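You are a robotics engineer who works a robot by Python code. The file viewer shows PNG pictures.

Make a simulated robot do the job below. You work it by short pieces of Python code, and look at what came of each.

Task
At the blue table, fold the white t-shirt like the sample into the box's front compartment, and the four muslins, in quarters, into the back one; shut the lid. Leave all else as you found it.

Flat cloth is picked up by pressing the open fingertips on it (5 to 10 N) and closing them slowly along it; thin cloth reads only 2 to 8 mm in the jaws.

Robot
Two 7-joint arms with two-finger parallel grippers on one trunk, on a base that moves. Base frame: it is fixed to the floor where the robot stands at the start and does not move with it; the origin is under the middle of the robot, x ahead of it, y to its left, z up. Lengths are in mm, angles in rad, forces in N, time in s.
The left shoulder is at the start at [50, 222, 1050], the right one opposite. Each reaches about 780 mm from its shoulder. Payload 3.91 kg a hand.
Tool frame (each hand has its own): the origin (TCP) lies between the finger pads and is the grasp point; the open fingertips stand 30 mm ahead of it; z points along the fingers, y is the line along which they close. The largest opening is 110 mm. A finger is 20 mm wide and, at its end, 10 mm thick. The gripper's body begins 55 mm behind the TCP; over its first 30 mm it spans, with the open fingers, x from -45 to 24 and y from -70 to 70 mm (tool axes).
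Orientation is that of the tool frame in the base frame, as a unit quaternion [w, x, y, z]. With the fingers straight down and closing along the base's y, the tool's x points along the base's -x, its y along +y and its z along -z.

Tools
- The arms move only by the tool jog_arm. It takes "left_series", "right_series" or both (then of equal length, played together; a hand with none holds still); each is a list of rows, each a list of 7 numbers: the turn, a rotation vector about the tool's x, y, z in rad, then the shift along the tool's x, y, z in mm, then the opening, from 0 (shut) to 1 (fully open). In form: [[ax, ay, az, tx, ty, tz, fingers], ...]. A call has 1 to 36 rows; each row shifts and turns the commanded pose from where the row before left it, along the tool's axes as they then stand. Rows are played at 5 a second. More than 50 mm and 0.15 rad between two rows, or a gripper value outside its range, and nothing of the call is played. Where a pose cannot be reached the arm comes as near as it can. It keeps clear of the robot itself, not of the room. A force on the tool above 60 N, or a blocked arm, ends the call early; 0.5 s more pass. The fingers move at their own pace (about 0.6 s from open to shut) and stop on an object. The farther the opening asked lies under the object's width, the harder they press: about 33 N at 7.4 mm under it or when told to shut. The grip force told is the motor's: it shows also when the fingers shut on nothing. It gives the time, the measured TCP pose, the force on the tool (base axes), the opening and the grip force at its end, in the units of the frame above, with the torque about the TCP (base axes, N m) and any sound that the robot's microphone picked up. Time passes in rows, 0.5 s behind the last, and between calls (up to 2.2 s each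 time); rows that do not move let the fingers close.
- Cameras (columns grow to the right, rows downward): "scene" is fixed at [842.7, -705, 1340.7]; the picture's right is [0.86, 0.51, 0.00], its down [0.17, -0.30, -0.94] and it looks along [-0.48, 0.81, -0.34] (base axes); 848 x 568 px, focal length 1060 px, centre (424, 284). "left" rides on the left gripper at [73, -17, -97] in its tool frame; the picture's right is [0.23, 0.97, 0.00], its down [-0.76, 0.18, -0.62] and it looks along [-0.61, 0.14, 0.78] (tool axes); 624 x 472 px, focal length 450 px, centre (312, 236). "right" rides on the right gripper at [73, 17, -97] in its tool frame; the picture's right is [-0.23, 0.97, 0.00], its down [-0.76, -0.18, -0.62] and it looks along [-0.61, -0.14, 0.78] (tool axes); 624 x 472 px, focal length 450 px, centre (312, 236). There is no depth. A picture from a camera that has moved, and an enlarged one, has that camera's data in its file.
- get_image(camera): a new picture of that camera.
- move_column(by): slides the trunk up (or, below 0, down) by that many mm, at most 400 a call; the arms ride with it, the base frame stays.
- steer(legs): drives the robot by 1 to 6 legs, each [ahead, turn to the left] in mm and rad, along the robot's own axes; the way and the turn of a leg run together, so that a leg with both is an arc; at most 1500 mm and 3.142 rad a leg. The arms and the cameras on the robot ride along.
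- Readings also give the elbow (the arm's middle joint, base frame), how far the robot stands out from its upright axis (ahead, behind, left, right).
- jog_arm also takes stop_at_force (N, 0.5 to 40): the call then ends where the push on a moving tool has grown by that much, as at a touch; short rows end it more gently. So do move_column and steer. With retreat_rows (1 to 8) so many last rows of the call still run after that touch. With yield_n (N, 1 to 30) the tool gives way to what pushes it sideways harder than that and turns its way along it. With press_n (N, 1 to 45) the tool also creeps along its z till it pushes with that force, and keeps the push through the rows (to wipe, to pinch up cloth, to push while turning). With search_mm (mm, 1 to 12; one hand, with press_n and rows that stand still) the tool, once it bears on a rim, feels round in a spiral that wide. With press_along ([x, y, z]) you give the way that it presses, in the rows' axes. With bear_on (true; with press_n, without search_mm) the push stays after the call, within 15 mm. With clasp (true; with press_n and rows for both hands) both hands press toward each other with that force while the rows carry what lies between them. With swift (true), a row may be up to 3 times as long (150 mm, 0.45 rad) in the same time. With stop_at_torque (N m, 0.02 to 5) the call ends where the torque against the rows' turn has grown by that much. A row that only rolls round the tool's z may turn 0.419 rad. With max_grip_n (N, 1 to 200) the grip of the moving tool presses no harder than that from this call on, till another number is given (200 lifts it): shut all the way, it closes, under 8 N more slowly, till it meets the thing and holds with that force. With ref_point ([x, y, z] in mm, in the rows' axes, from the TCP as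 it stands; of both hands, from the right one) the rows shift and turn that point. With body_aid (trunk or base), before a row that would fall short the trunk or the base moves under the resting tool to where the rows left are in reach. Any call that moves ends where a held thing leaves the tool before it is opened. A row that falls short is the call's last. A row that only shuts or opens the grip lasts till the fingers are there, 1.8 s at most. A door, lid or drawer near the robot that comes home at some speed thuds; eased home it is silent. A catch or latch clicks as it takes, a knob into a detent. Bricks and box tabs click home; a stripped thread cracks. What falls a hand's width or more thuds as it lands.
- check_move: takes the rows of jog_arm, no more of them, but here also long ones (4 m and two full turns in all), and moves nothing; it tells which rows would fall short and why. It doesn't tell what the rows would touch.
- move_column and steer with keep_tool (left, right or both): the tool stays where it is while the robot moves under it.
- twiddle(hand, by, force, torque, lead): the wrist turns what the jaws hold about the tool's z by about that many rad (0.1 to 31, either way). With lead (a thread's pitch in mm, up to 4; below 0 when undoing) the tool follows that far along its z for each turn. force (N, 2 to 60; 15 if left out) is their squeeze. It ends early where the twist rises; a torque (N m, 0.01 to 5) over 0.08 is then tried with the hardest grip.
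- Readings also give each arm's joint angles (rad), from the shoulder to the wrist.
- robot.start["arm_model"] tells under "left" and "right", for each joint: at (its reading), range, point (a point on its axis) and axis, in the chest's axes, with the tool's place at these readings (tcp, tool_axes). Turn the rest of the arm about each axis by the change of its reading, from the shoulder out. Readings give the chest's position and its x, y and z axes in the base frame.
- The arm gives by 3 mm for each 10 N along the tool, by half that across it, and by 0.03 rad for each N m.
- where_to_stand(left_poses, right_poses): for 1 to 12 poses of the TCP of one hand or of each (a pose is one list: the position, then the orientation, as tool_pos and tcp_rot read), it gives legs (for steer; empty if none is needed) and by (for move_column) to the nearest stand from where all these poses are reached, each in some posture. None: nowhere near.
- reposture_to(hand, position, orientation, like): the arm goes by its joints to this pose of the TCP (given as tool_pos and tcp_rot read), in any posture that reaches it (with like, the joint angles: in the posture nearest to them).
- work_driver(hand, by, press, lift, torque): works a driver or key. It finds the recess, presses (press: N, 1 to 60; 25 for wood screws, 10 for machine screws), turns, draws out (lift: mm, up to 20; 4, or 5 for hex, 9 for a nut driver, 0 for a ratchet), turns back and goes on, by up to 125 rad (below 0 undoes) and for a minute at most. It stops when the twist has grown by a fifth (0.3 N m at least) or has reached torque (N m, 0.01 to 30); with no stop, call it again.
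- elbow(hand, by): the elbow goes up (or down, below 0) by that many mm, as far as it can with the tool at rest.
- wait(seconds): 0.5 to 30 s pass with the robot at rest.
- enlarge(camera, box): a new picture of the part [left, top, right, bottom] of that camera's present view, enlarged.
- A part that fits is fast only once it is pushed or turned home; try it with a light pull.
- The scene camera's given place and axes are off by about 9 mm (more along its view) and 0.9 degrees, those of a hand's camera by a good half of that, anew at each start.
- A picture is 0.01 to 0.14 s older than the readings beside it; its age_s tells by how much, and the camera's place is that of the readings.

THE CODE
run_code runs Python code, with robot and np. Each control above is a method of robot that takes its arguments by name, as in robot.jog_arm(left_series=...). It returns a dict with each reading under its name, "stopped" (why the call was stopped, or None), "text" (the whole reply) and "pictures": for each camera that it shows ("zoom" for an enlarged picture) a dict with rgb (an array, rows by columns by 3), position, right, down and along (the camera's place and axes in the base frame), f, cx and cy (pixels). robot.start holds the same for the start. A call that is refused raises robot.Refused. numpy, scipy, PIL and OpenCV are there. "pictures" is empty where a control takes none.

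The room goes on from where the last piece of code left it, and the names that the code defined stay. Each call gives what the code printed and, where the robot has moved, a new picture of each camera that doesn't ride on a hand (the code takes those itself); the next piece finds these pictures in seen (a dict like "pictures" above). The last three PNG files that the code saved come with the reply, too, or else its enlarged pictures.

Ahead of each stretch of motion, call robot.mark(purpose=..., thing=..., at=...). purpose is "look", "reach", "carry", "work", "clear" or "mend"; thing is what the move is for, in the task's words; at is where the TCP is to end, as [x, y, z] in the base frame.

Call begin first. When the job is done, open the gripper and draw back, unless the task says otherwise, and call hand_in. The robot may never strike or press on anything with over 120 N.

Request:
begin()

```text
The code runs in /workdir/runs/start0.
t: 0.0
left_tool_pos: [456.8, 88.5, 1168.5]
left_tcp_rot: [0.0, 0.0, 1.0, 0.0]
left_contact_force: [0.0, 0.0, 0.0]
left_torque: [0.0, 0.0, 0.0]
left_opening: 110.0
left_finger_force: 0.0
left_joint angles: [2.519, 0.161, -2.192, 1.04, -0.597, 1.777, -2.466]
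left_elbow: [232.0, 254.0, 1284.0]
right_tool_pos: [333.2, -228.5, 1238.1]
right_tcp_rot: [0.0, 0.001, 1.0, 0.0]
right_contact_force: [0.0, 0.0, 0.0]
right_torque: [0.0, 0.0, 0.0]
right_opening: 110.0
right_finger_force: 0.1
right_joint angles: [-0.227, 2.56, 0.881, 1.405, 2.548, -1.983, 0.641]
right_elbow: [120.0, -373.0, 1297.0]
trunk travel left (down, up): [-292.0, 191.0]
robot x, y, heading: [0.7, -1.7, 0.005]
stands out: [500.0, 290.0, 330.0, 450.0]
chest position: [0.0, -0.0, 1049.6]
chest axes: [[1.0, 0.0, 0.0], [0.0, 1.0, 0.0], [0.0, 0.0, 1.0]]
at 0 s; pictures: scene
```

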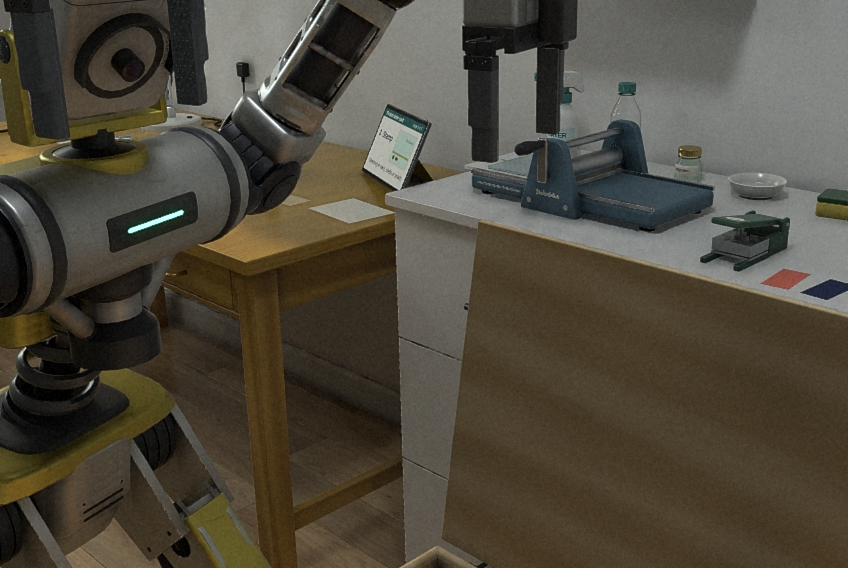

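```python
from PIL import Image
print(robot.start.keys())
print(robot.start['text'] if 'text' in robot.start else '')
print(robot.start['arm_model'])
def save(p,name):
    Image.fromarray(np.asarray(p['rgb']).astype(np.uint8)).save(name)
for c in ['left','right']:
    r=robot.get_image(camera=c)
    p=r['pictures'][c]
    print({k:v for k,v in p.items() if k!='rgb'})
    save(p,c+'.png')
```

```text
dict_keys(['stopped', 'text', 't', 'left_tool_pos', 'left_tcp_rot', 'left_contact_force', 'left_torque', 'left_opening', 'left_finger_force', 'left_joint angles', 'left_elbow', 'right_tool_pos', 'right_tcp_rot', 'right_contact_force', 'right_torque', 'right_opening', 'right_finger_force', 'right_joint angles', 'right_elbow', 'trunk travel left (down, up)', 'robot x, y, heading', 'stands out', 'chest position', 'chest axes', 'pictures', 'arm_model'])
t: 0.0
left_tool_pos: [456.8, 88.5, 1168.5]
left_tcp_rot: [0.0, 0.0, 1.0, 0.0]
left_contact_force: [0.0, 0.0, 0.0]
left_torque: [0.0, 0.0, 0.0]
left_opening: 110.0
left_finger_force: 0.0
left_joint angles: [2.519, 0.161, -2.192, 1.04, -0.597, 1.777, -2.466]
left_elbow: [232.0, 254.0, 1284.0]
right_tool_pos: [333.2, -228.5, 1238.1]
right_tcp_rot: [0.0, 0.001, 1.0, 0.0]
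right_contact_force: [0.0, 0.0, 0.0]
right_torque: [0.0, 0.0, 0.0]
right_opening: 110.0
right_finger_force: 0.1
right_joint angles: [-0.227, 2.56, 0.881, 1.405, 2.548, -1.983, 0.641]
right_elbow: [120.0, -373.0, 1297.0]
trunk travel left (down, up): [-292.0, 191.0]
robot x, y, heading: [0.7, -1.7, 0.005]
stands out: [500.0, 290.0, 330.0, 450.0]
chest position: [0.0, -0.0, 1049.6]
chest axes: [[1.0, 0.0, 0.0], [0.0, 1.0, 0.0], [0.0, 0.0, 1.0]]
{'left': {'at': [2.51886, 0.16057, -2.19178, 1.04022, -0.5962, 1.7764, -2.46667], 'range': [[-1.15192, 2.96706], [-0.40143, 2.56563], [-2.56563, 2.56563], [0.03491, 2.51327], [-2.86234, 2.86234], [-2.00713, 2.00713], [-3.00197, 3.00197]], 'point': [[50.0, 157.8, 0.0], [50.0, 222.2, 0.0], [101.4, 236.5, 71.6], [232.3, 253.8, 233.9], [307.2, 208.3, 268.9], [456.9, 88.6, 308.9], [456.9, 88.5, 253.9]], 'axis': [[0.0, -1.0, 0.0], [-0.8122, 0.0, 0.5833], [-0.5758, -0.1599, -0.8018], [0.6063, 0.5744, -0.55], [-0.7645, 0.6115, -0.2041], [0.6247, 0.7809, -0.0003], [0.0002, 0.0002, 1.0]], 'slides': [False, False, False, False, False, False, False], 'tcp': [456.8, 88.5, 118.9], 'tool_axes': [[-1.0, -0.0001, 0.0002], [-0.0001, 1.0, -0.0002], [-0.0002, -0.0002, -1.0]]}, 'right': {'at': [-0.22619, 2.5597, 0.88226, 1.40534, 2.54731, -1.98357, 0.64106], 'range': [[-1.15192, 2.96706], [-0.40143, 2.56563], [-2.56563, 2.56563], [0.03491, 2.51327], [-2.86234, 2.86234], [-2.00713, 2.00713], [-3.00197, 3.00197]], 'point': [[50.0, -157.8, 0.0], [50.0, -222.2, 0.0], [66.7, -271.3, 72.7], [120.0, -372.9, 247.7], [189.2, -335.6, 299.9], [333.2, -228.7, 378.5], [333.2, -228.6, 323.5]], 'axis': [[0.0, -1.0, 0.0], [-0.9745, 0.0, 0.2243], [0.1874, -0.5496, 0.8142], [-0.6742, 0.5309, 0.5135], [0.7355, 0.5458, 0.4014], [0.5962, -0.8028, -0.0008], [-0.0002, 0.0009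, -1.0]], 'slides': [False, False, False, False, False, False, False], 'tcp': [333.2, -228.5, 188.5], 'tool_axes': [[-1.0, 0.0023, 0.0002], [0.0023, 1.0, 0.0009], [-0.0002, 0.0009, -1.0]]}}
{'position': array([ 383.7,   71.5, 1264.8]), 'right': array([-2.252e-01,  9.743e-01,  8.000e-04]), 'down': array([0.7624, 0.1757, 0.6228]), 'along': array([ 0.6066,  0.1409, -0.7824]), 'f': 449.8, 'cx': 312.0, 'cy': 236.0, 'age_s': 0.039}
{'position': array([ 260.2, -211.3, 1335.3]), 'right': array([0.2314, 0.9728, 0.0016]), 'down': array([ 0.7612, -0.182 ,  0.6224]), 'along': array([ 0.6058, -0.1428, -0.7827]), 'f': 449.8, 'cx': 312.0, 'cy': 236.0, 'age_s': 0.039}
at 0 s; pictures: left.png, right.png
```

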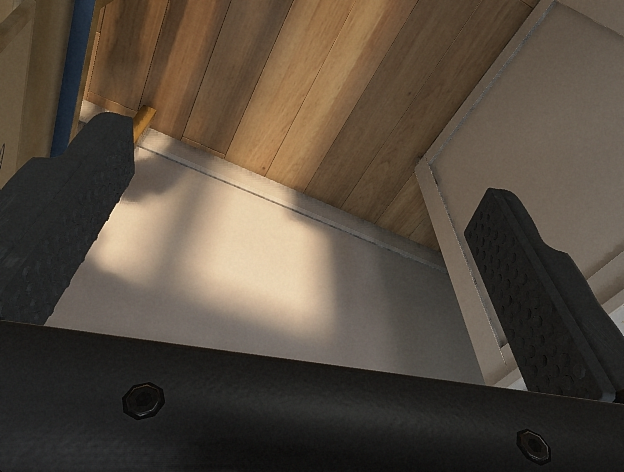

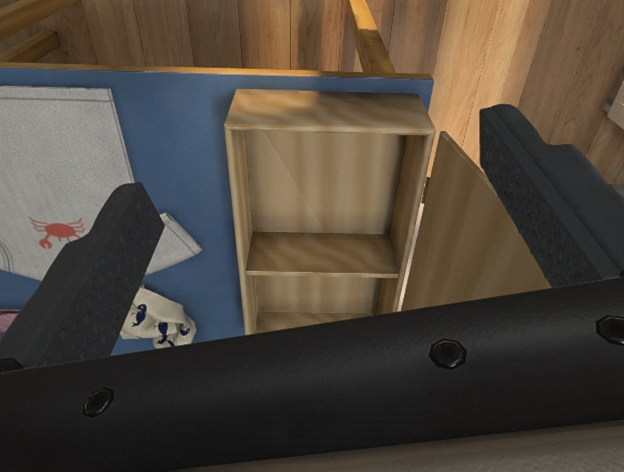

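```python
import cv2, json
from scipy.spatial.transform import Rotation as Rot
np.set_printoptions(precision=3,suppress=True,linewidth=160)
def ray(p,u,v):
    d=np.array(p['along'])+np.array(p['right'])*(u-p['cx'])/p['f']+np.array(p['down'])*(v-p['cy'])/p['f']
    return d
def bp(p,u,v,z):
    d=ray(p,u,v);o=np.array(p['position'],float)
    return o+d*(z-o[2])/d[2]
def proj(p,X):
    X=np.asarray(X,float)-np.array(p['position'])
    w=X@np.array(p['along'])
    return np.stack([p['cx']+p['f']*(X@np.array(p['right']))/w,p['cy']+p['f']*(X@np.array(p['down']))/w],-1)
def tri(obs):
    A=np.zeros((3,3));b=np.zeros(3)
    for p,u,v in obs:
        d=ray(p,u,v);d/=np.linalg.norm(d);M=np.eye(3)-np.outer(d,d)
        A+=M;b+=M@np.array(p['position'])
    X=np.linalg.solve(A,b)
    return X,[np.round(proj(p,X)-[u,v],1) for p,u,v in obs]
def ortho(p,z,xr,yr,s=1.0,grid=50,name=None):
    # top view: up = +x, left = +y
    H=int((xr[1]-xr[0])*s);W=int((yr[1]-yr[0])*s)
    xs=xr[1]-(np.arange(H)+.5)/s; ys=yr[1]-(np.arange(W)+.5)/s
    X,Y=np.meshgrid(xs,ys,indexing='ij')
    P=np.stack([X,Y,np.full_like(X,z)],-1)
    uv=proj(p,P).astype(np.float32)
    w=(P-np.array(p['position']))@np.array(p['along'])
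    uv[w<=0]=-10
    im=cv2.remap(np.asarray(p['rgb']).astype(np.uint8),uv[...,0],uv[...,1],cv2.INTER_CUBIC)
    if grid:
        im=draw_grid(im,xr,yr,s,grid)
    if name: Image.fromarray(im).save(name)
    return im
def draw_grid(im,xr,yr,s,grid):
    im=im.copy();ov=im.copy()
    H,W=im.shape[:2]
    for x in np.arange(np.ceil(xr[0]/grid)*grid,xr[1],grid):
        r=int((xr[1]-x)*s);cv2.line(ov,(0,r),(W,r),(0,255,0),1)
    for y in np.arange(np.ceil(yr[0]/grid)*grid,yr[1],grid):
        c=int((yr[1]-y)*s);cv2.line(ov,(c,0),(c,H),(0,255,0),1)
    im=cv2.addWeighted(ov,.25,im,.75,0)
    for x in np.arange(np.ceil(xr[0]/grid)*grid,xr[1],grid):
        r=int((xr[1]-x)*s);cv2.putText(im,str(int(x)),(2,r-2),cv2.FONT_HERSHEY_SIMPLEX,.38,(255,255,0),1)
    for y in np.arange(np.ceil(yr[0]/grid)*grid,yr[1],grid):
        c=int((yr[1]-y)*s);cv2.putText(im,str(int(y)),(c+1,11),cv2.FONT_HERSHEY_SIMPLEX,.36,(255,255,0),1)
    return im
PICS={}
def pic(c,key=None,show=True):
    r=robot.get_image(camera=c);p=r['pictures'][c]
    if key: PICS[key]=p
    if show: save(p,(key or c)+'.png')
    return p
pr0=pic('right','r0',False); pl0=pic('left','l0',False); ps0=pic('scene','s0',False)
print({k:v for k,v in ps0.items() if k!='rgb'})
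ortho(pr0,750,(350,1150),(-1000,100),1.0,name='o.png')
im=np.asarray(pr0['rgb']).astype(np.uint8)
Image.fromarray(cv2.resize(im,None,fx=2,fy=2,interpolation=cv2.INTER_CUBIC)).save('r0big.png')
print(robot.where_to_stand(right_poses=[[650,-700,780,0,0,1,0]],left_poses=[[650,-400,780,0,0,1,0]])['text'])
```

```text
{'position': array([ 842.7, -705. , 1340.7]), 'right': array([0.862, 0.507, 0.   ]), 'down': array([ 0.174, -0.297, -0.939]), 'along': array([-0.476,  0.809, -0.344]), 'f': 1059.9, 'cx': 424.0, 'cy': 284.0, 'age_s': 0.031}
legs: [[0.0, -1.03], [437.3, 0.0], [0.0, 1.03]]
by: 0.0
at 0 s; pictures: scene, o.png, r0big.png
```

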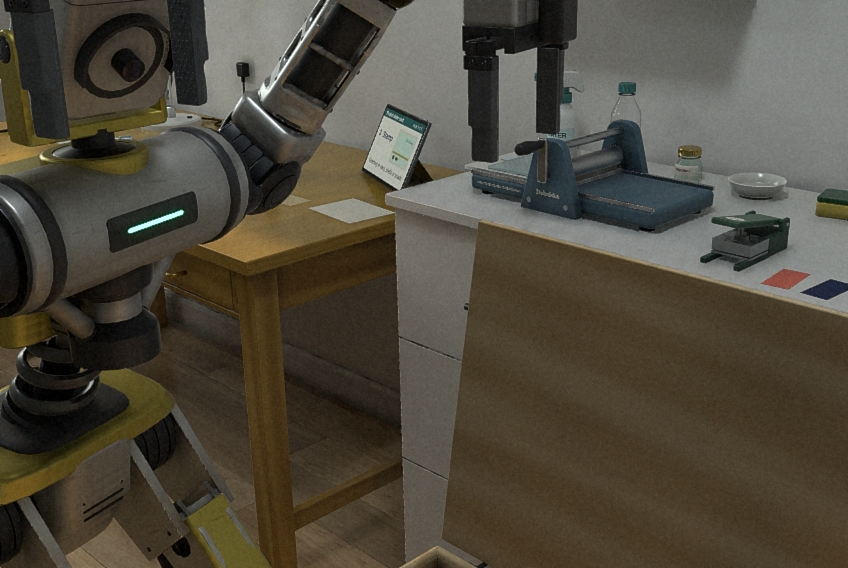

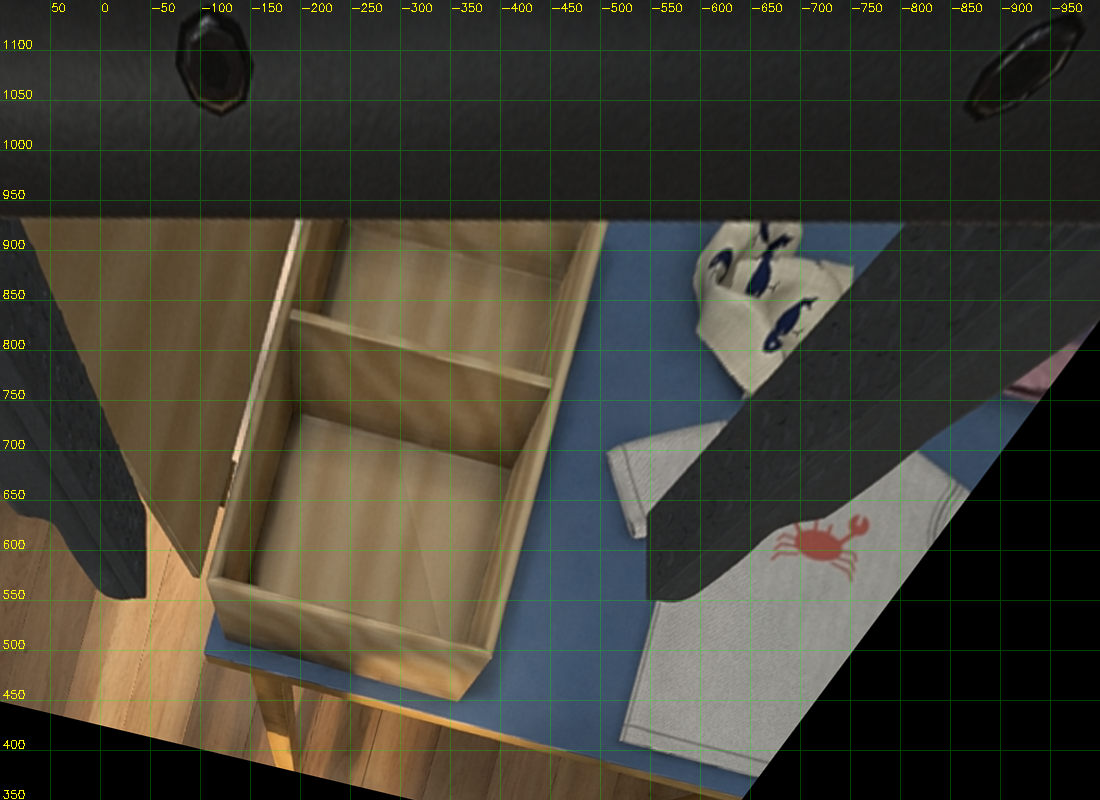

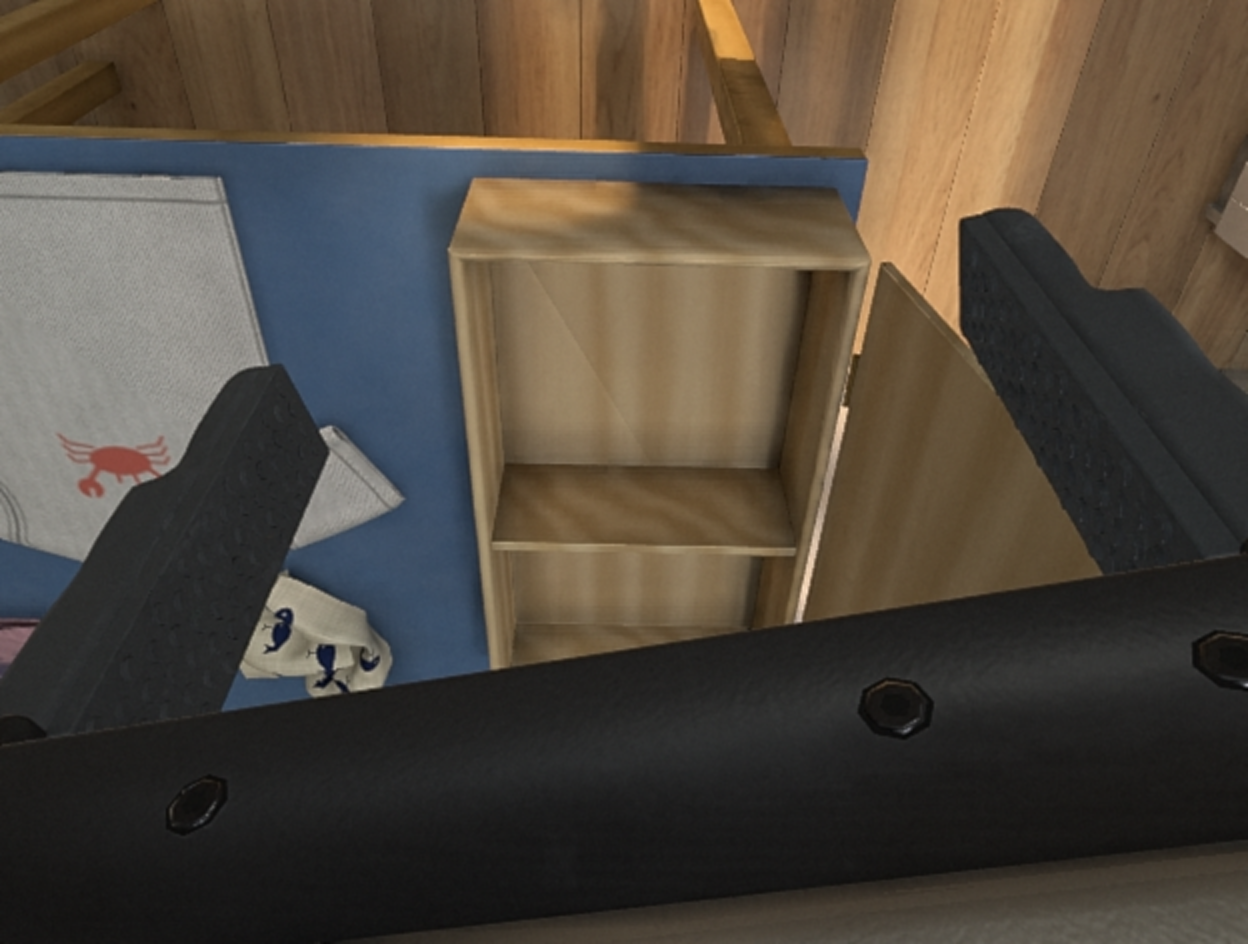

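```python
print(tri([(ps0,438,546),(pr0,434,131)]))
for z in [1000,1050,1100,1150]:
    X=bp(ps0,479,221,z);print(z,X,proj(pr0,X),proj(pl0,X))
r=robot.enlarge(camera='scene',box=[360,460,560,568]);save(r['pictures']['zoom'],'z.png')
```

```text
(array([ 506.052, -125.561,  883.269]), [array([-9.2,  5.8]), array([6. , 4.3])])
1000 [ 321.254  302.656 1000.   ] [1333.987 -272.95 ] [ 844.681 -147.051]
1050 [ 397.779  154.775 1050.   ] [997.196 -10.621] [497.794 -22.922]
1100 [ 474.305    6.895 1100.   ] [727.931 199.112] [ 97.183 120.432]
1150 [ 550.831 -140.985 1150.   ] [507.732 370.626] [-370.68   287.851]
at 0 s; pictures: z.png
```

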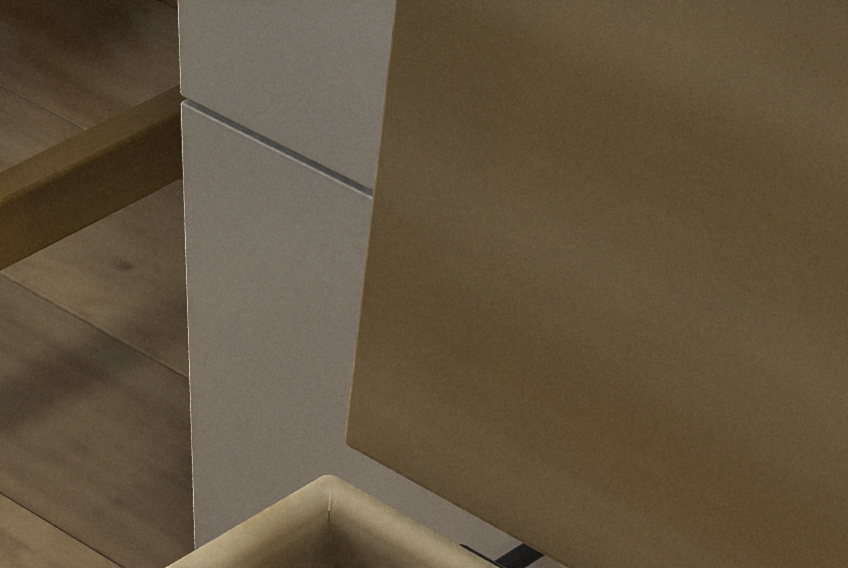

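```python
from scipy.spatial.transform import Slerp
S=dict(robot.start)
def upd(r):
    for k,v in r.items():
        if k not in('pictures','text'): S[k]=v
    return r
def q2R(q): return Rot.from_quat([q[1],q[2],q[3],q[0]]).as_matrix()
def R2q(R):
    q=Rot.from_matrix(R).as_quat();return [float(q[3]),float(q[0]),float(q[1]),float(q[2])]
def pose(h): return np.array(S[h+'_tool_pos'],float),q2R(S[h+'_tcp_rot'])
def Rz(a): return Rot.from_rotvec([0,0,a]).as_matrix()
def Rd(yaw,pitch=0,roll=0):
    # fingers down; pitch>0 leans the fingers forward (along yaw); roll>0 leans the fingers to the left
    return Rz(yaw)@Rot.from_rotvec([roll,0,0]).as_matrix()@Rot.from_rotvec([0,-pitch,0]).as_matrix()@np.diag([-1.,1,-1])
GR={'left':1.0,'right':1.0}
def seq2rows(p,R,seq):
    rows=[]
    for (p2,R2,g) in seq:
        rv=Rot.from_matrix(R.T@R2).as_rotvec();t=R.T@(p2-p)
        rows.append([float(x) for x in rv]+[float(x) for x in t]+[float(np.clip(g,0,1))])
        p,R=p2,R2
    return rows
def nrows(a,b,step,astep):
    return max(1,int(np.ceil(np.linalg.norm(b[0]-a[0])/step-1e-6)),int(np.ceil(Rot.from_matrix(a[1].T@b[1]).magnitude()/astep-1e-6)))
def lerp(a,b,t):
    rv=Rot.from_matrix(a[1].T@b[1]).as_rotvec()
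    return (a[0]+(b[0]-a[0])*t,a[1]@Rot.from_rotvec(rv*t).as_matrix(),a[2]+(b[2]-a[2])*t)
def plan(L=None,R=None,step=45,astep=0.13,start=None):
    # L,R : lists of (pos,R,grip) waypoints (None entries keep the last); played together waypoint by waypoint
    W={}
    for h,w in(('left',L),('right',R)):
        if w is None: continue
        p,Rm=pose(h)
        if start and h in start: p,Rm=start[h]
        cur=(p,Rm,GR[h]);lst=[cur]
        for x in w:
            x=list(x)+[None]*(3-len(x))
            cur=(cur[0] if x[0] is None else np.array(x[0],float),cur[1] if x[1] is None else x[1],cur[2] if x[2] is None else x[2]);lst.append(cur)
        W[h]=lst
    n=max(len(v) for v in W.values())
    for h in W:
        while len(W[h])<n: W[h].append(W[h][-1])
    seq={h:[] for h in W}
    steps=step if isinstance(step,(list,tuple)) else [step]*(n-1)
    for i in range(n-1):
        k=max(nrows(W[h][i],W[h][i+1],steps[i],astep) for h in W)
        for h in W:
            for j in range(k): seq[h].append(lerp(W[h][i],W[h][i+1],(j+1)/k))
    return {h+'_series':seq2rows(W[h][0][0],W[h][0][1],seq[h]) for h in W},seq
def brief(r=None):
    for h in('left','right'):
        p,R=pose(h)
        print(h,p,'z',R[:,2].round(2),'y',R[:,1].round(2),'F',S[h+'_contact_force'],'open',S[h+'_opening'],'gf',S[h+'_finger_force'],'elb',S[h+'_elbow'])
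    print('t',S['t'],'base',S['robot x, y, heading'],'chest',S['chest position'],'stopped',S.get('stopped'))
def extra(r):
    for l in r['text'].split('\n'):
        if not l.startswith(('t:','left_','right_','trunk travel','robot x','stands out','chest')): print('  >',l)
def go(L=None,R=None,step=45,astep=0.13,start=None,quiet=False,**kw):
    rows,seq=plan(L,R,step,astep,start)
    n=len(next(iter(rows.values())))
    for i in range(0,n,36):
        r=upd(robot.jog_arm(**{k:v[i:i+36] for k,v in rows.items()},**kw))
        extra(r)
        if r['stopped']: break
    for h in seq:
        GR[h]=seq[h][-1][2]
        e=pose(h)[0]-seq[h][-1][0]
        if np.linalg.norm(e)>3: print('!!',h,'off by',e)
    if not quiet: brief()
    return r
def chk(L=None,R=None,step=45,astep=0.13,start=None):
    rows,seq=plan(L,R,step,astep,start)
    n=len(next(iter(rows.values())))
    if n>36: rows,seq=plan(L,R,step*3 if not isinstance(step,list) else 150,astep*3,start)
    r=robot.check_move(**rows);print(n,r['text']);return r
Lw=[([340,200,1260],Rd(0))];Rw=[([300,-340,1290],Rd(-0.9))]
chk(Lw,Rw)
```

```text
7 right hand would fall short: row 3, 4, 5, 6, 7 (row 3: joint 2, 6 at its end (1 is at the shoulder); short by 19.0 mm and 0.122 rad; the last pose is in reach with the trunk moved by 50.0 mm; with body_aid the robot looks for a place from which the rows are in reach)
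at 0 s; pictures: scene
```

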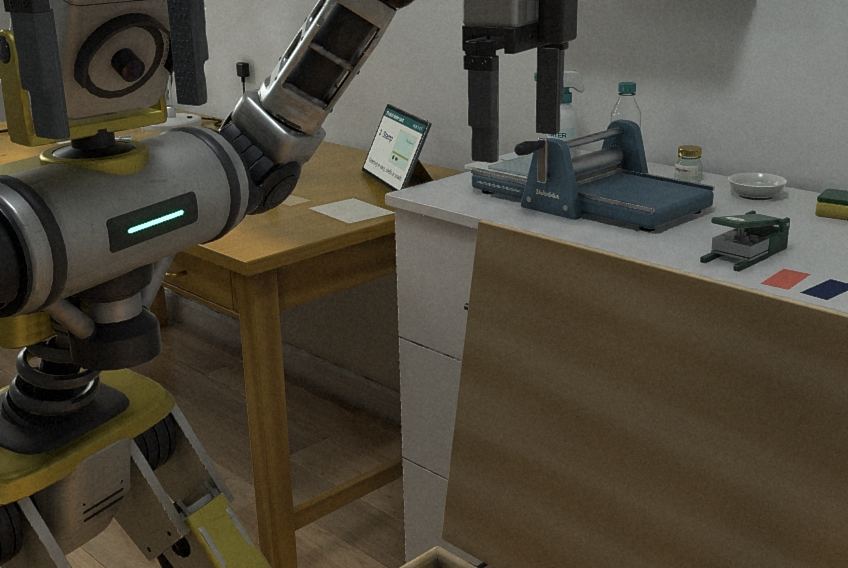

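```python
robot.mark(purpose='look',thing='blue table',at=[110,-390,1338])
r=upd(robot.move_column(by=100));extra(r)
r=upd(robot.steer(legs=[[0,-0.65]]));extra(r);brief();print(S['stands out'])
def rot180(p,name,s=1.5):
    im=np.asarray(p['rgb']).astype(np.uint8)[::-1,::-1]
    Image.fromarray(cv2.resize(im,None,fx=s,fy=s,interpolation=cv2.INTER_CUBIC)).save(name)
pr1=pic('right','r1');pl1=pic('left','l1')
```

```text
left [ 420.6 -199.9 1268.2] z [ 0.  0. -1.] y [0.59 0.81 0.  ] F [-0.4, 0.0, 1.6] open 110.0 gf 0.0 elb [338.0, 66.0, 1384.0]
right [ 132.8 -381.1 1337.8] z [ 0.  0. -1.] y [0.6 0.8 0. ] F [-0.6, -0.6, 1.3] open 110.0 gf 0.0 elb [-125.0, -371.0, 1398.0]
t 4.0 base [2.7, -2.1, -0.638] chest [0.3, 0.2, 1150.0] stopped None
[500.0, 290.0, 330.0, 450.0]
at 4 s; pictures: scene, r1.png, l1.png
```

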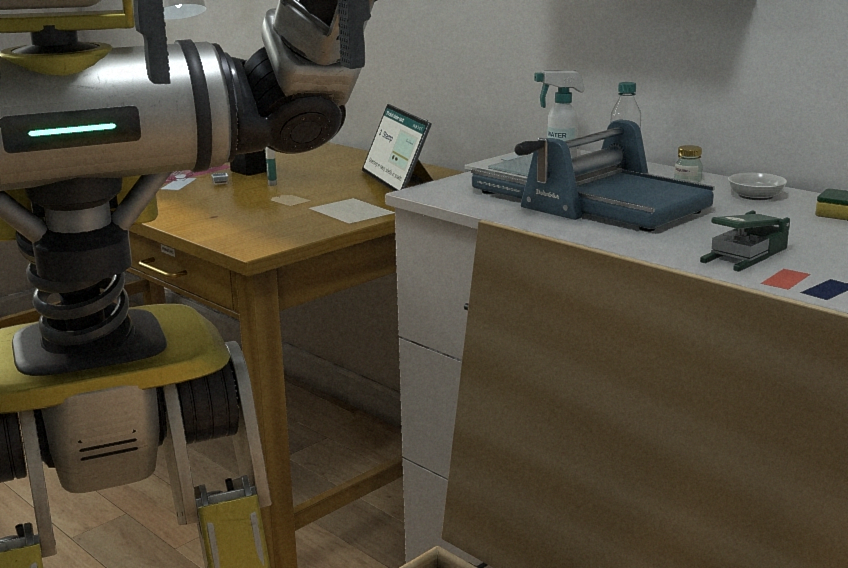

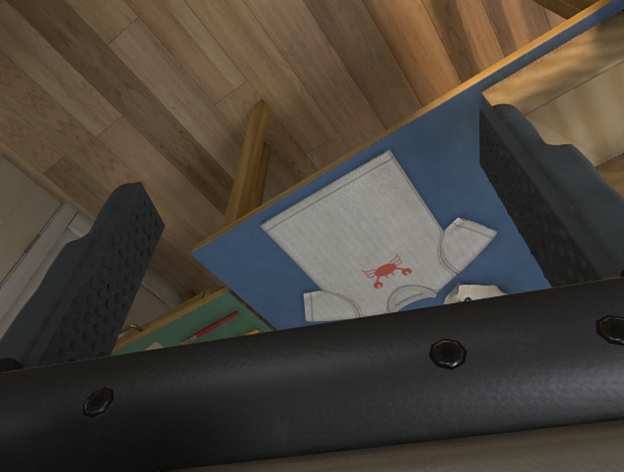

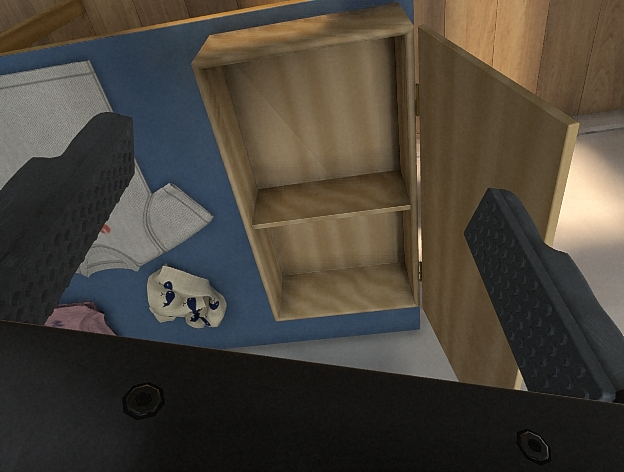

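```python
print('shirt hem L',tri([(pr0,110.5,88.5),(pr1,390,150),(pl1,90,61)]))
print('sleeve tip',tri([(pr0,202,250),(pr1,497,232),(pl1,213,218)]))
print('box top near right',tri([(pr0,224.5,124.5),(pl1,192,64)]))
print('box top near left',tri([(pr0,434,131),(pl1,414,26)]))
print('lid top near',tri([(ps0,479,221),(pl1,572,124)]))
r=upd(robot.steer(legs=[[0,-0.45]]));extra(r);brief()
pr2=pic('right','r2');pl2=pic('left','l2')
```

```text
shirt hem L (array([ 406.294, -507.222,  770.126]), [array([1.4, 1. ]), array([-0.4, -0.3]), array([-1.2, -0.2])])
sleeve tip (array([ 691.06 , -498.659,  761.954]), [array([1.7, 0. ]), array([-0.4, -0.2]), array([-1.4,  0.5])])
box top near right (array([ 444.362, -352.368,  870.043]), [array([ 1. , -0.7]), array([-0.9,  0.9])])
box top near left (array([ 500.969, -126.378,  877.58 ]), [array([ 3.8, -2. ]), array([-3.7,  3.2])])
lid top near (array([ 513.901,  -75.617, 1125.142]), [array([-4. ,  3.2]), array([5.4, 3.6])])
left [ 293.3 -362.  1268.1] z [ 0.  0. -1.] y [0.88 0.47 0.  ] F [-0.7, 1.5, 0.4] open 110.0 gf 0.1 elb [334.0, -86.0, 1383.0]
right [ -44.2 -401.1 1337.7] z [ 0.  0. -1.] y [0.88 0.47 0.  ] F [-1.1, -2.0, 0.7] open 110.0 gf 0.1 elb [-273.0, -281.0, 1398.0]
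t 5.9 base [0.3, 0.9, -1.081] chest [0.3, 0.0, 1150.0] stopped None
at 6 s; pictures: scene, r2.png, l2.png
```

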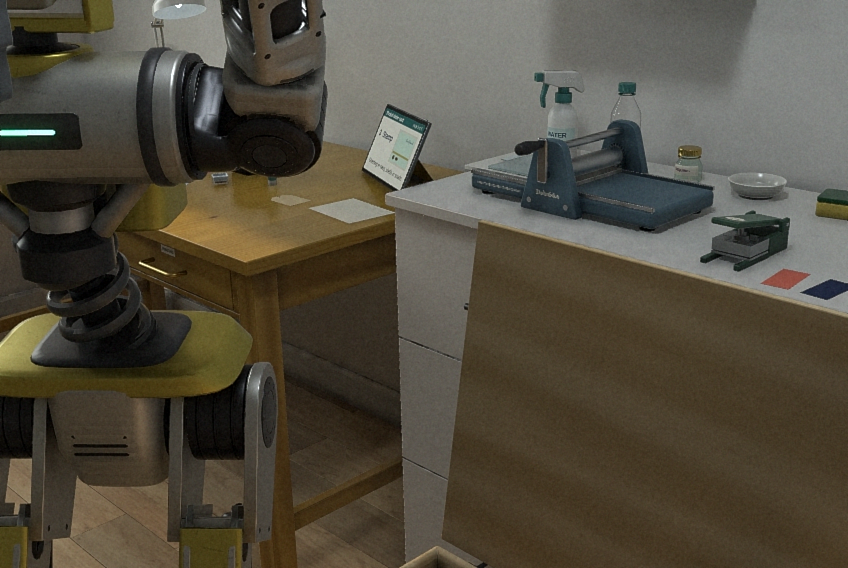

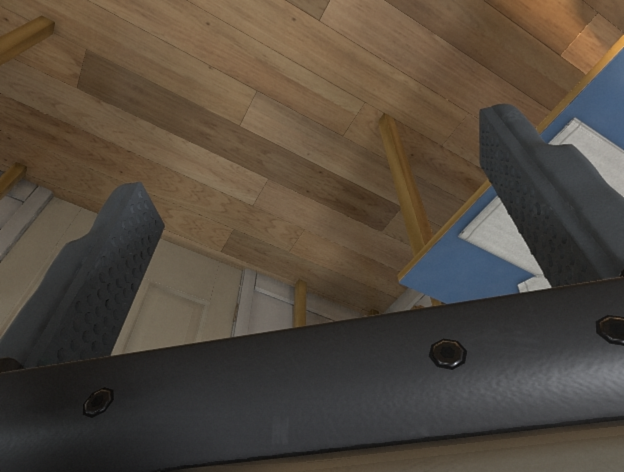

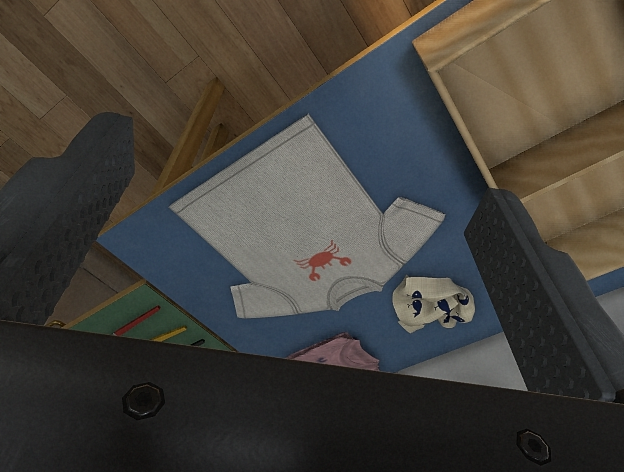

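```python
ZT=765
for nm,p,pts in [('r0',pr0,[(433,79),(0,68)]),('r1',pr1,[(192,254),(480,82)]),('l2',pl2,[(97,240),(440,0),(390,372),(624,272)]),('l1',pl1,[(420,329),(240,346),(0,58)])]:
    print(nm,[bp(p,u,v,ZT).round(0) for u,v in pts])
ortho(pl2,ZT,(150,1050),(-1250,-50),1.0,name='o1.png')
ortho(pl1,ZT,(250,1150),(-1050,50),1.0,name='o2.png')
r=robot.enlarge(camera='left',box=[270,250,500,400]);rot180(r['pictures']['zoom'],'z.png',1.5)
```

```text
r0 [array([ 490., -107.,  765.]), array([ 351., -632.,  765.])]
r1 [array([ 277., -917.,  765.]), array([ 431., -344.,  765.])]
l2 [array([ 284., -913.,  765.]), array([ 435., -291.,  765.]), array([ 944., -844.,  765.]), array([1039., -356.,  765.])]
l1 [array([1099., -254.,  765.]), array([1001., -617.,  765.]), array([ 358., -613.,  765.])]
at 6 s; pictures: o1.png, o2.png, z.png
```

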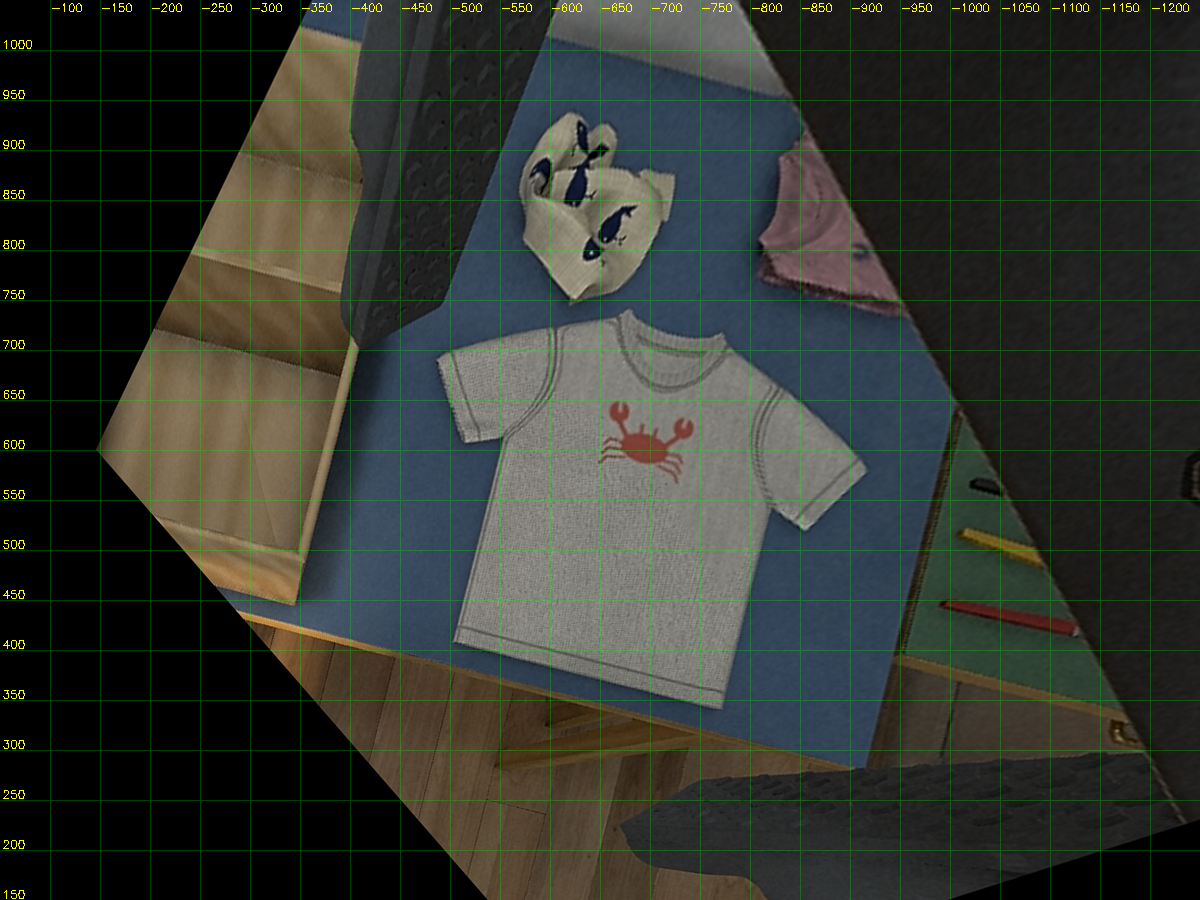

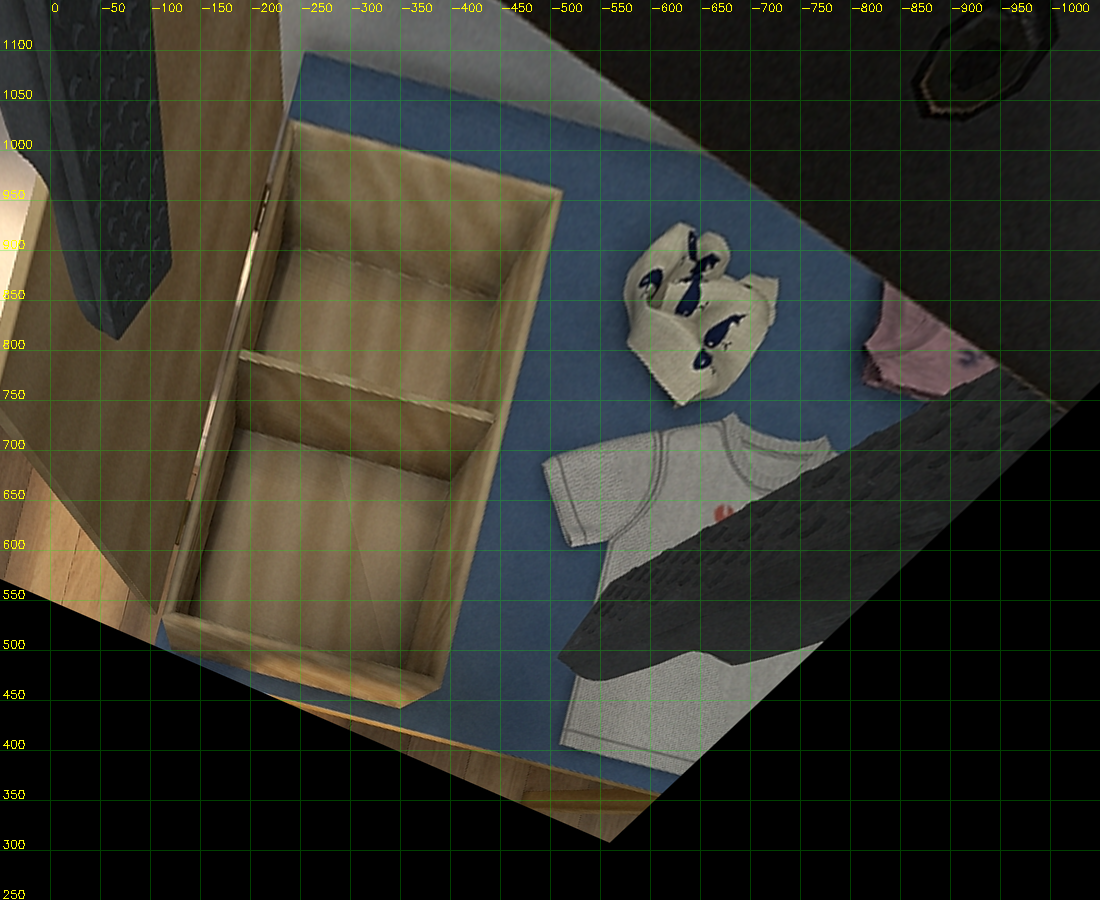

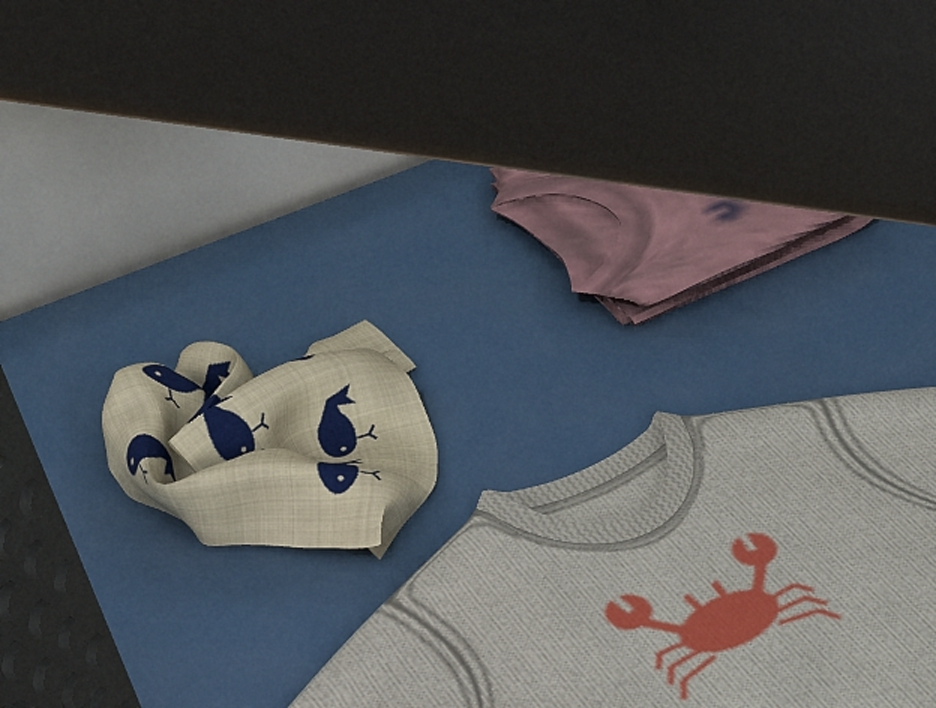

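```python
r=robot.enlarge(camera='scene',box=[130,90,450,300]);save(r['pictures']['zoom'],'z1.png')
r=robot.enlarge(camera='scene',box=[600,100,848,320]);save(r['pictures']['zoom'],'z2.png')
r=robot.enlarge(camera='left',box=[30,220,290,400]);rot180(r['pictures']['zoom'],'z3.png',1.5)
```

```text
at 6 s; pictures: z1.png, z2.png, z3.png
```

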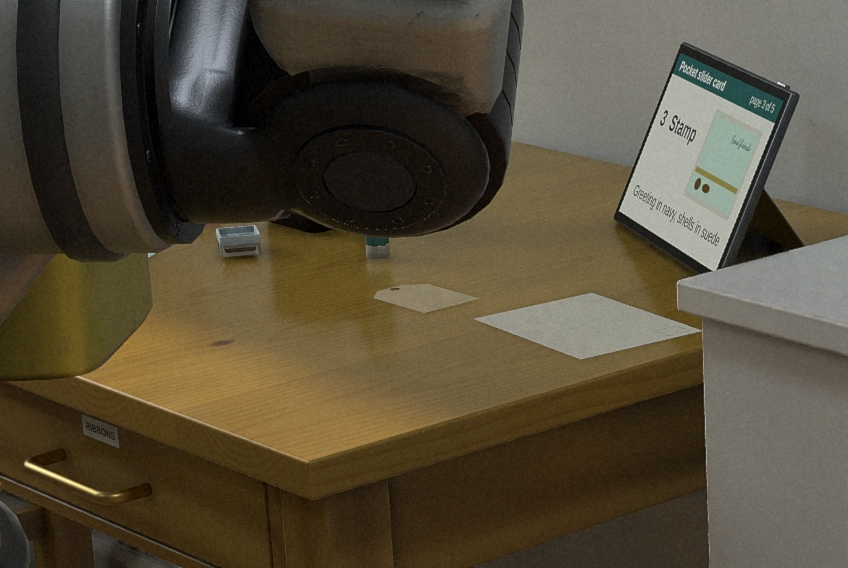

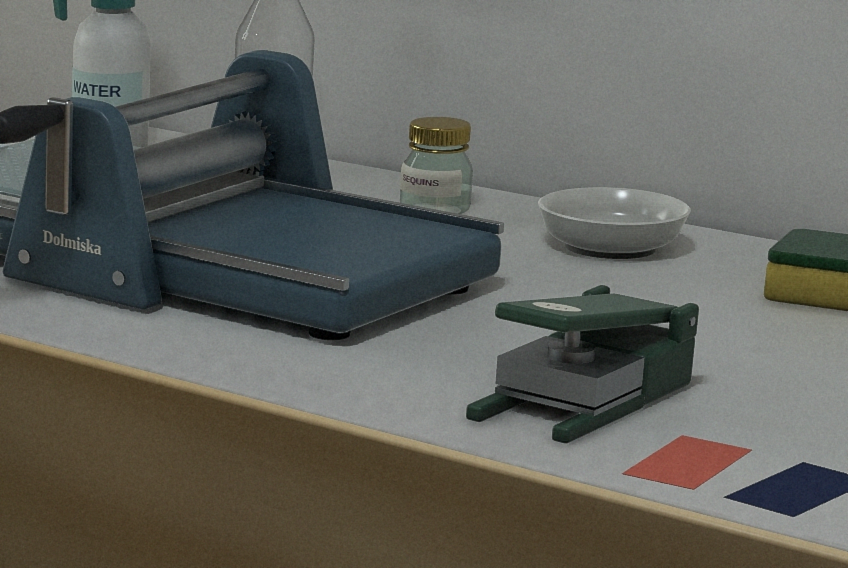

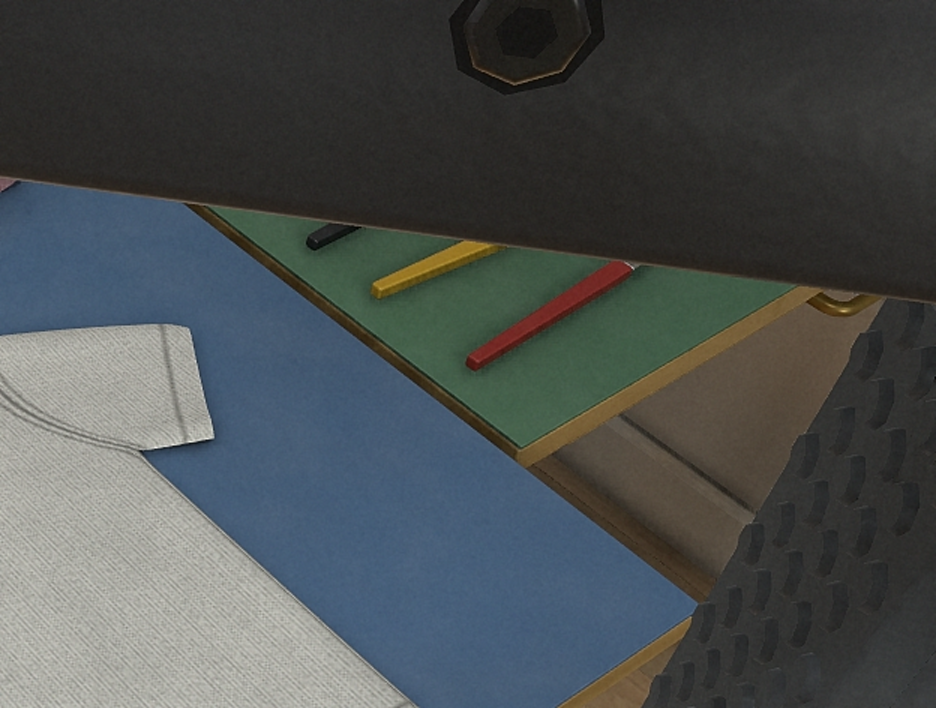

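```python
robot.mark(purpose='reach',thing='blue table',at=[-230,-330,1338])
r=upd(robot.steer(legs=[[0,-0.48]]));extra(r);brief()
pr3=pic('right','r3',False);pl3=pic('left','l3',False);rot180(pr3,'r3.png');rot180(pl3,'l3.png')
```

```text
left [  89.6 -457.5 1268.1] z [ 0.  0. -1.] y [1. 0. 0.] F [-1.5, 0.3, 0.7] open 110.0 gf 0.1 elb [255.0, -233.0, 1383.0]
right [-227.2 -333.1 1337.7] z [ 0.  0. -1.] y [ 1. -0.  0.] F [-0.9, -1.0, 2.2] open 110.0 gf 0.0 elb [-373.0, -120.0, 1398.0]
t 7.8 base [1.2, -1.4, -1.576] chest [0.4, -0.1, 1150.0] stopped None
at 8 s; pictures: scene, r3.png, l3.png
```

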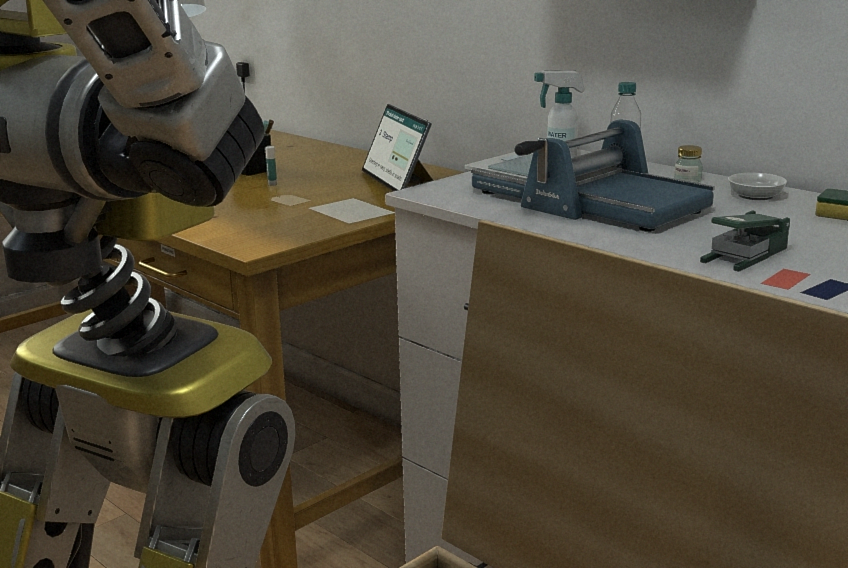

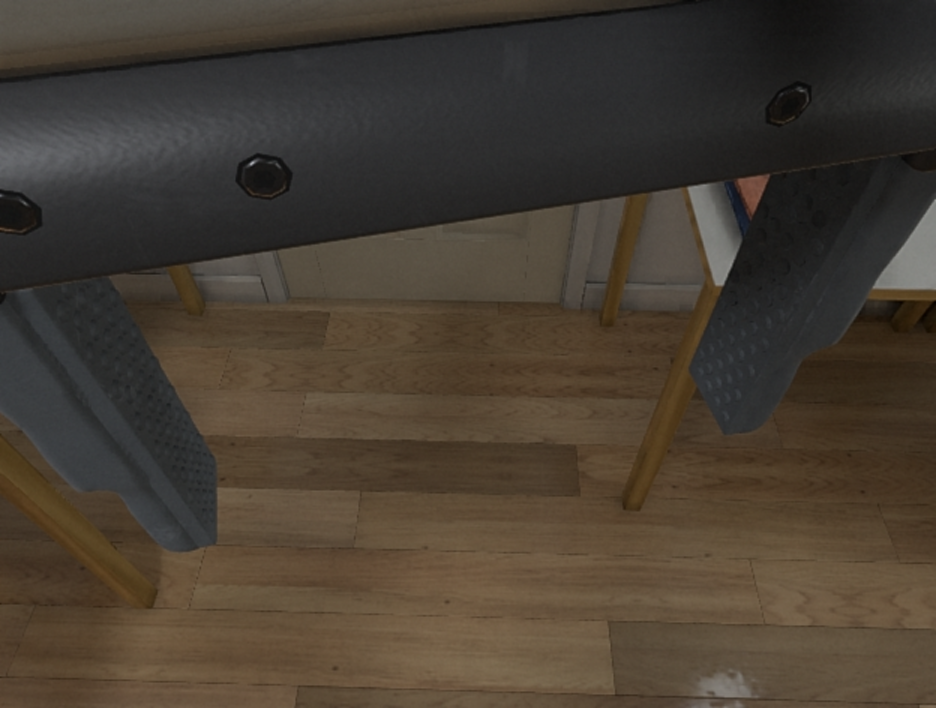

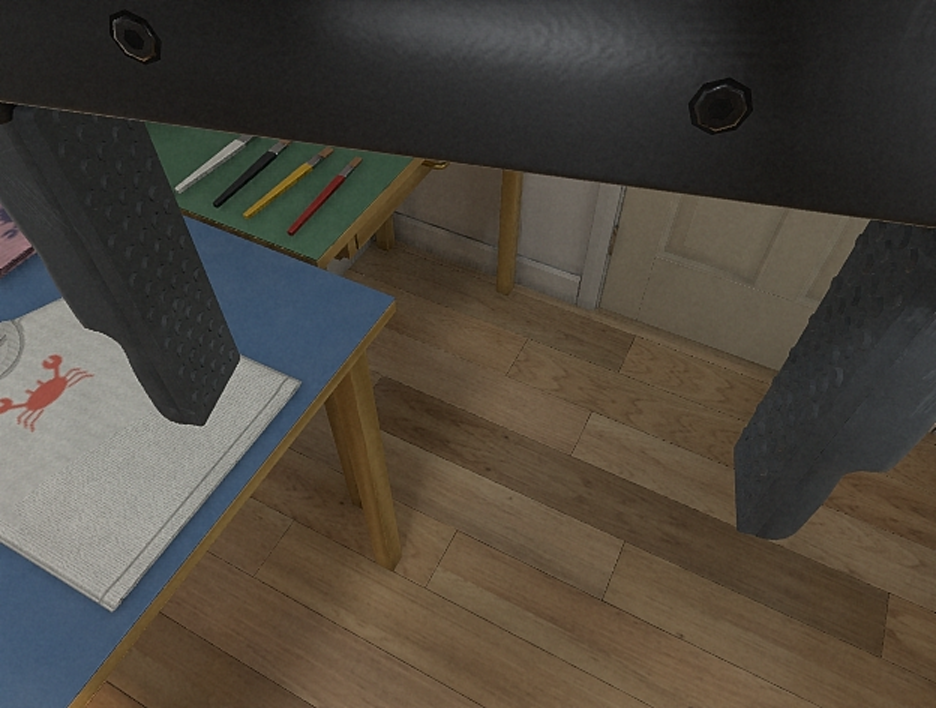

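```python
r=robot.enlarge(camera='right',box=[0,240,200,400]);rot180(r['pictures']['zoom'],'z1.png',1.3)
r=robot.enlarge(camera='right',box=[80,0,220,100]);rot180(r['pictures']['zoom'],'z2.png',1.0)
for u,v,z in [(715,288,750),(632,508,0),(608,324,0),(148,606,0),(420,302,0),(720,685,0)]:
    print(bp(pr3,624-u/1.5,472-v/1.5,z).round(0))
```

```text
[-701. -825.  750.]
[-736. -843.    0.]
[ -882. -1384.     0.]
[ 335. -869.    0.]
[ -383. -1590.     0.]
[-762. -452.    0.]
at 8 s; pictures: z1.png, z2.png
```

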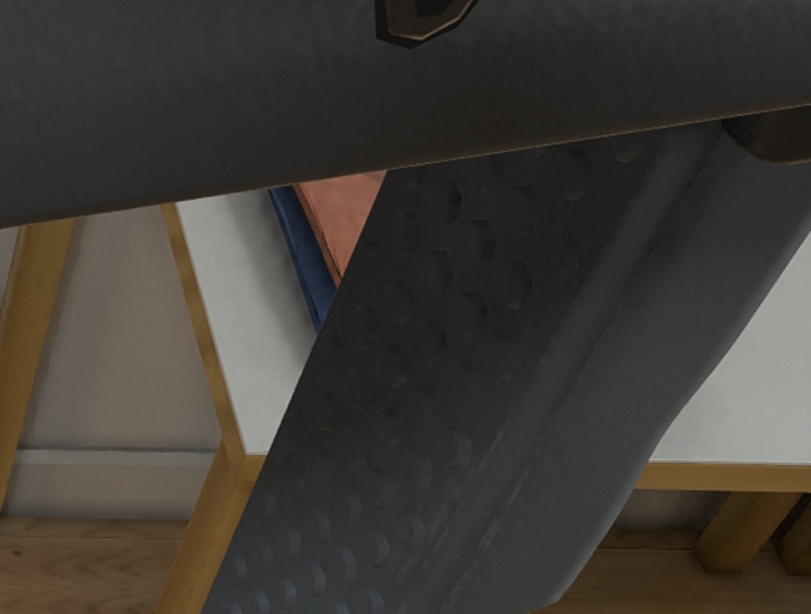

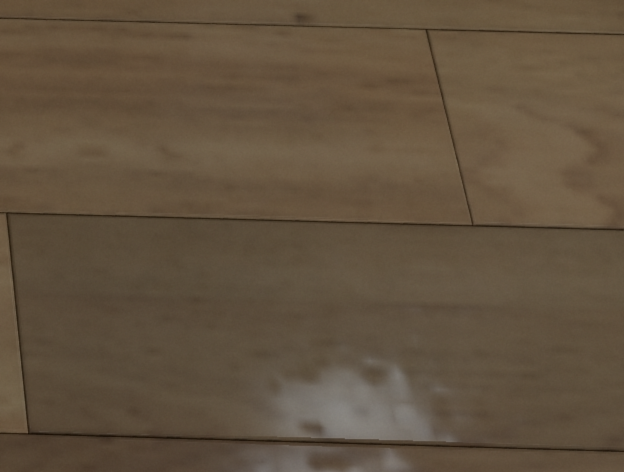

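```python
Rw=[([-330,-400,1350],Rd(-2.25,0.55))]
r=chk(None,Rw)
```

```text
7 every row is in reach
at 8 s; pictures: scene
```

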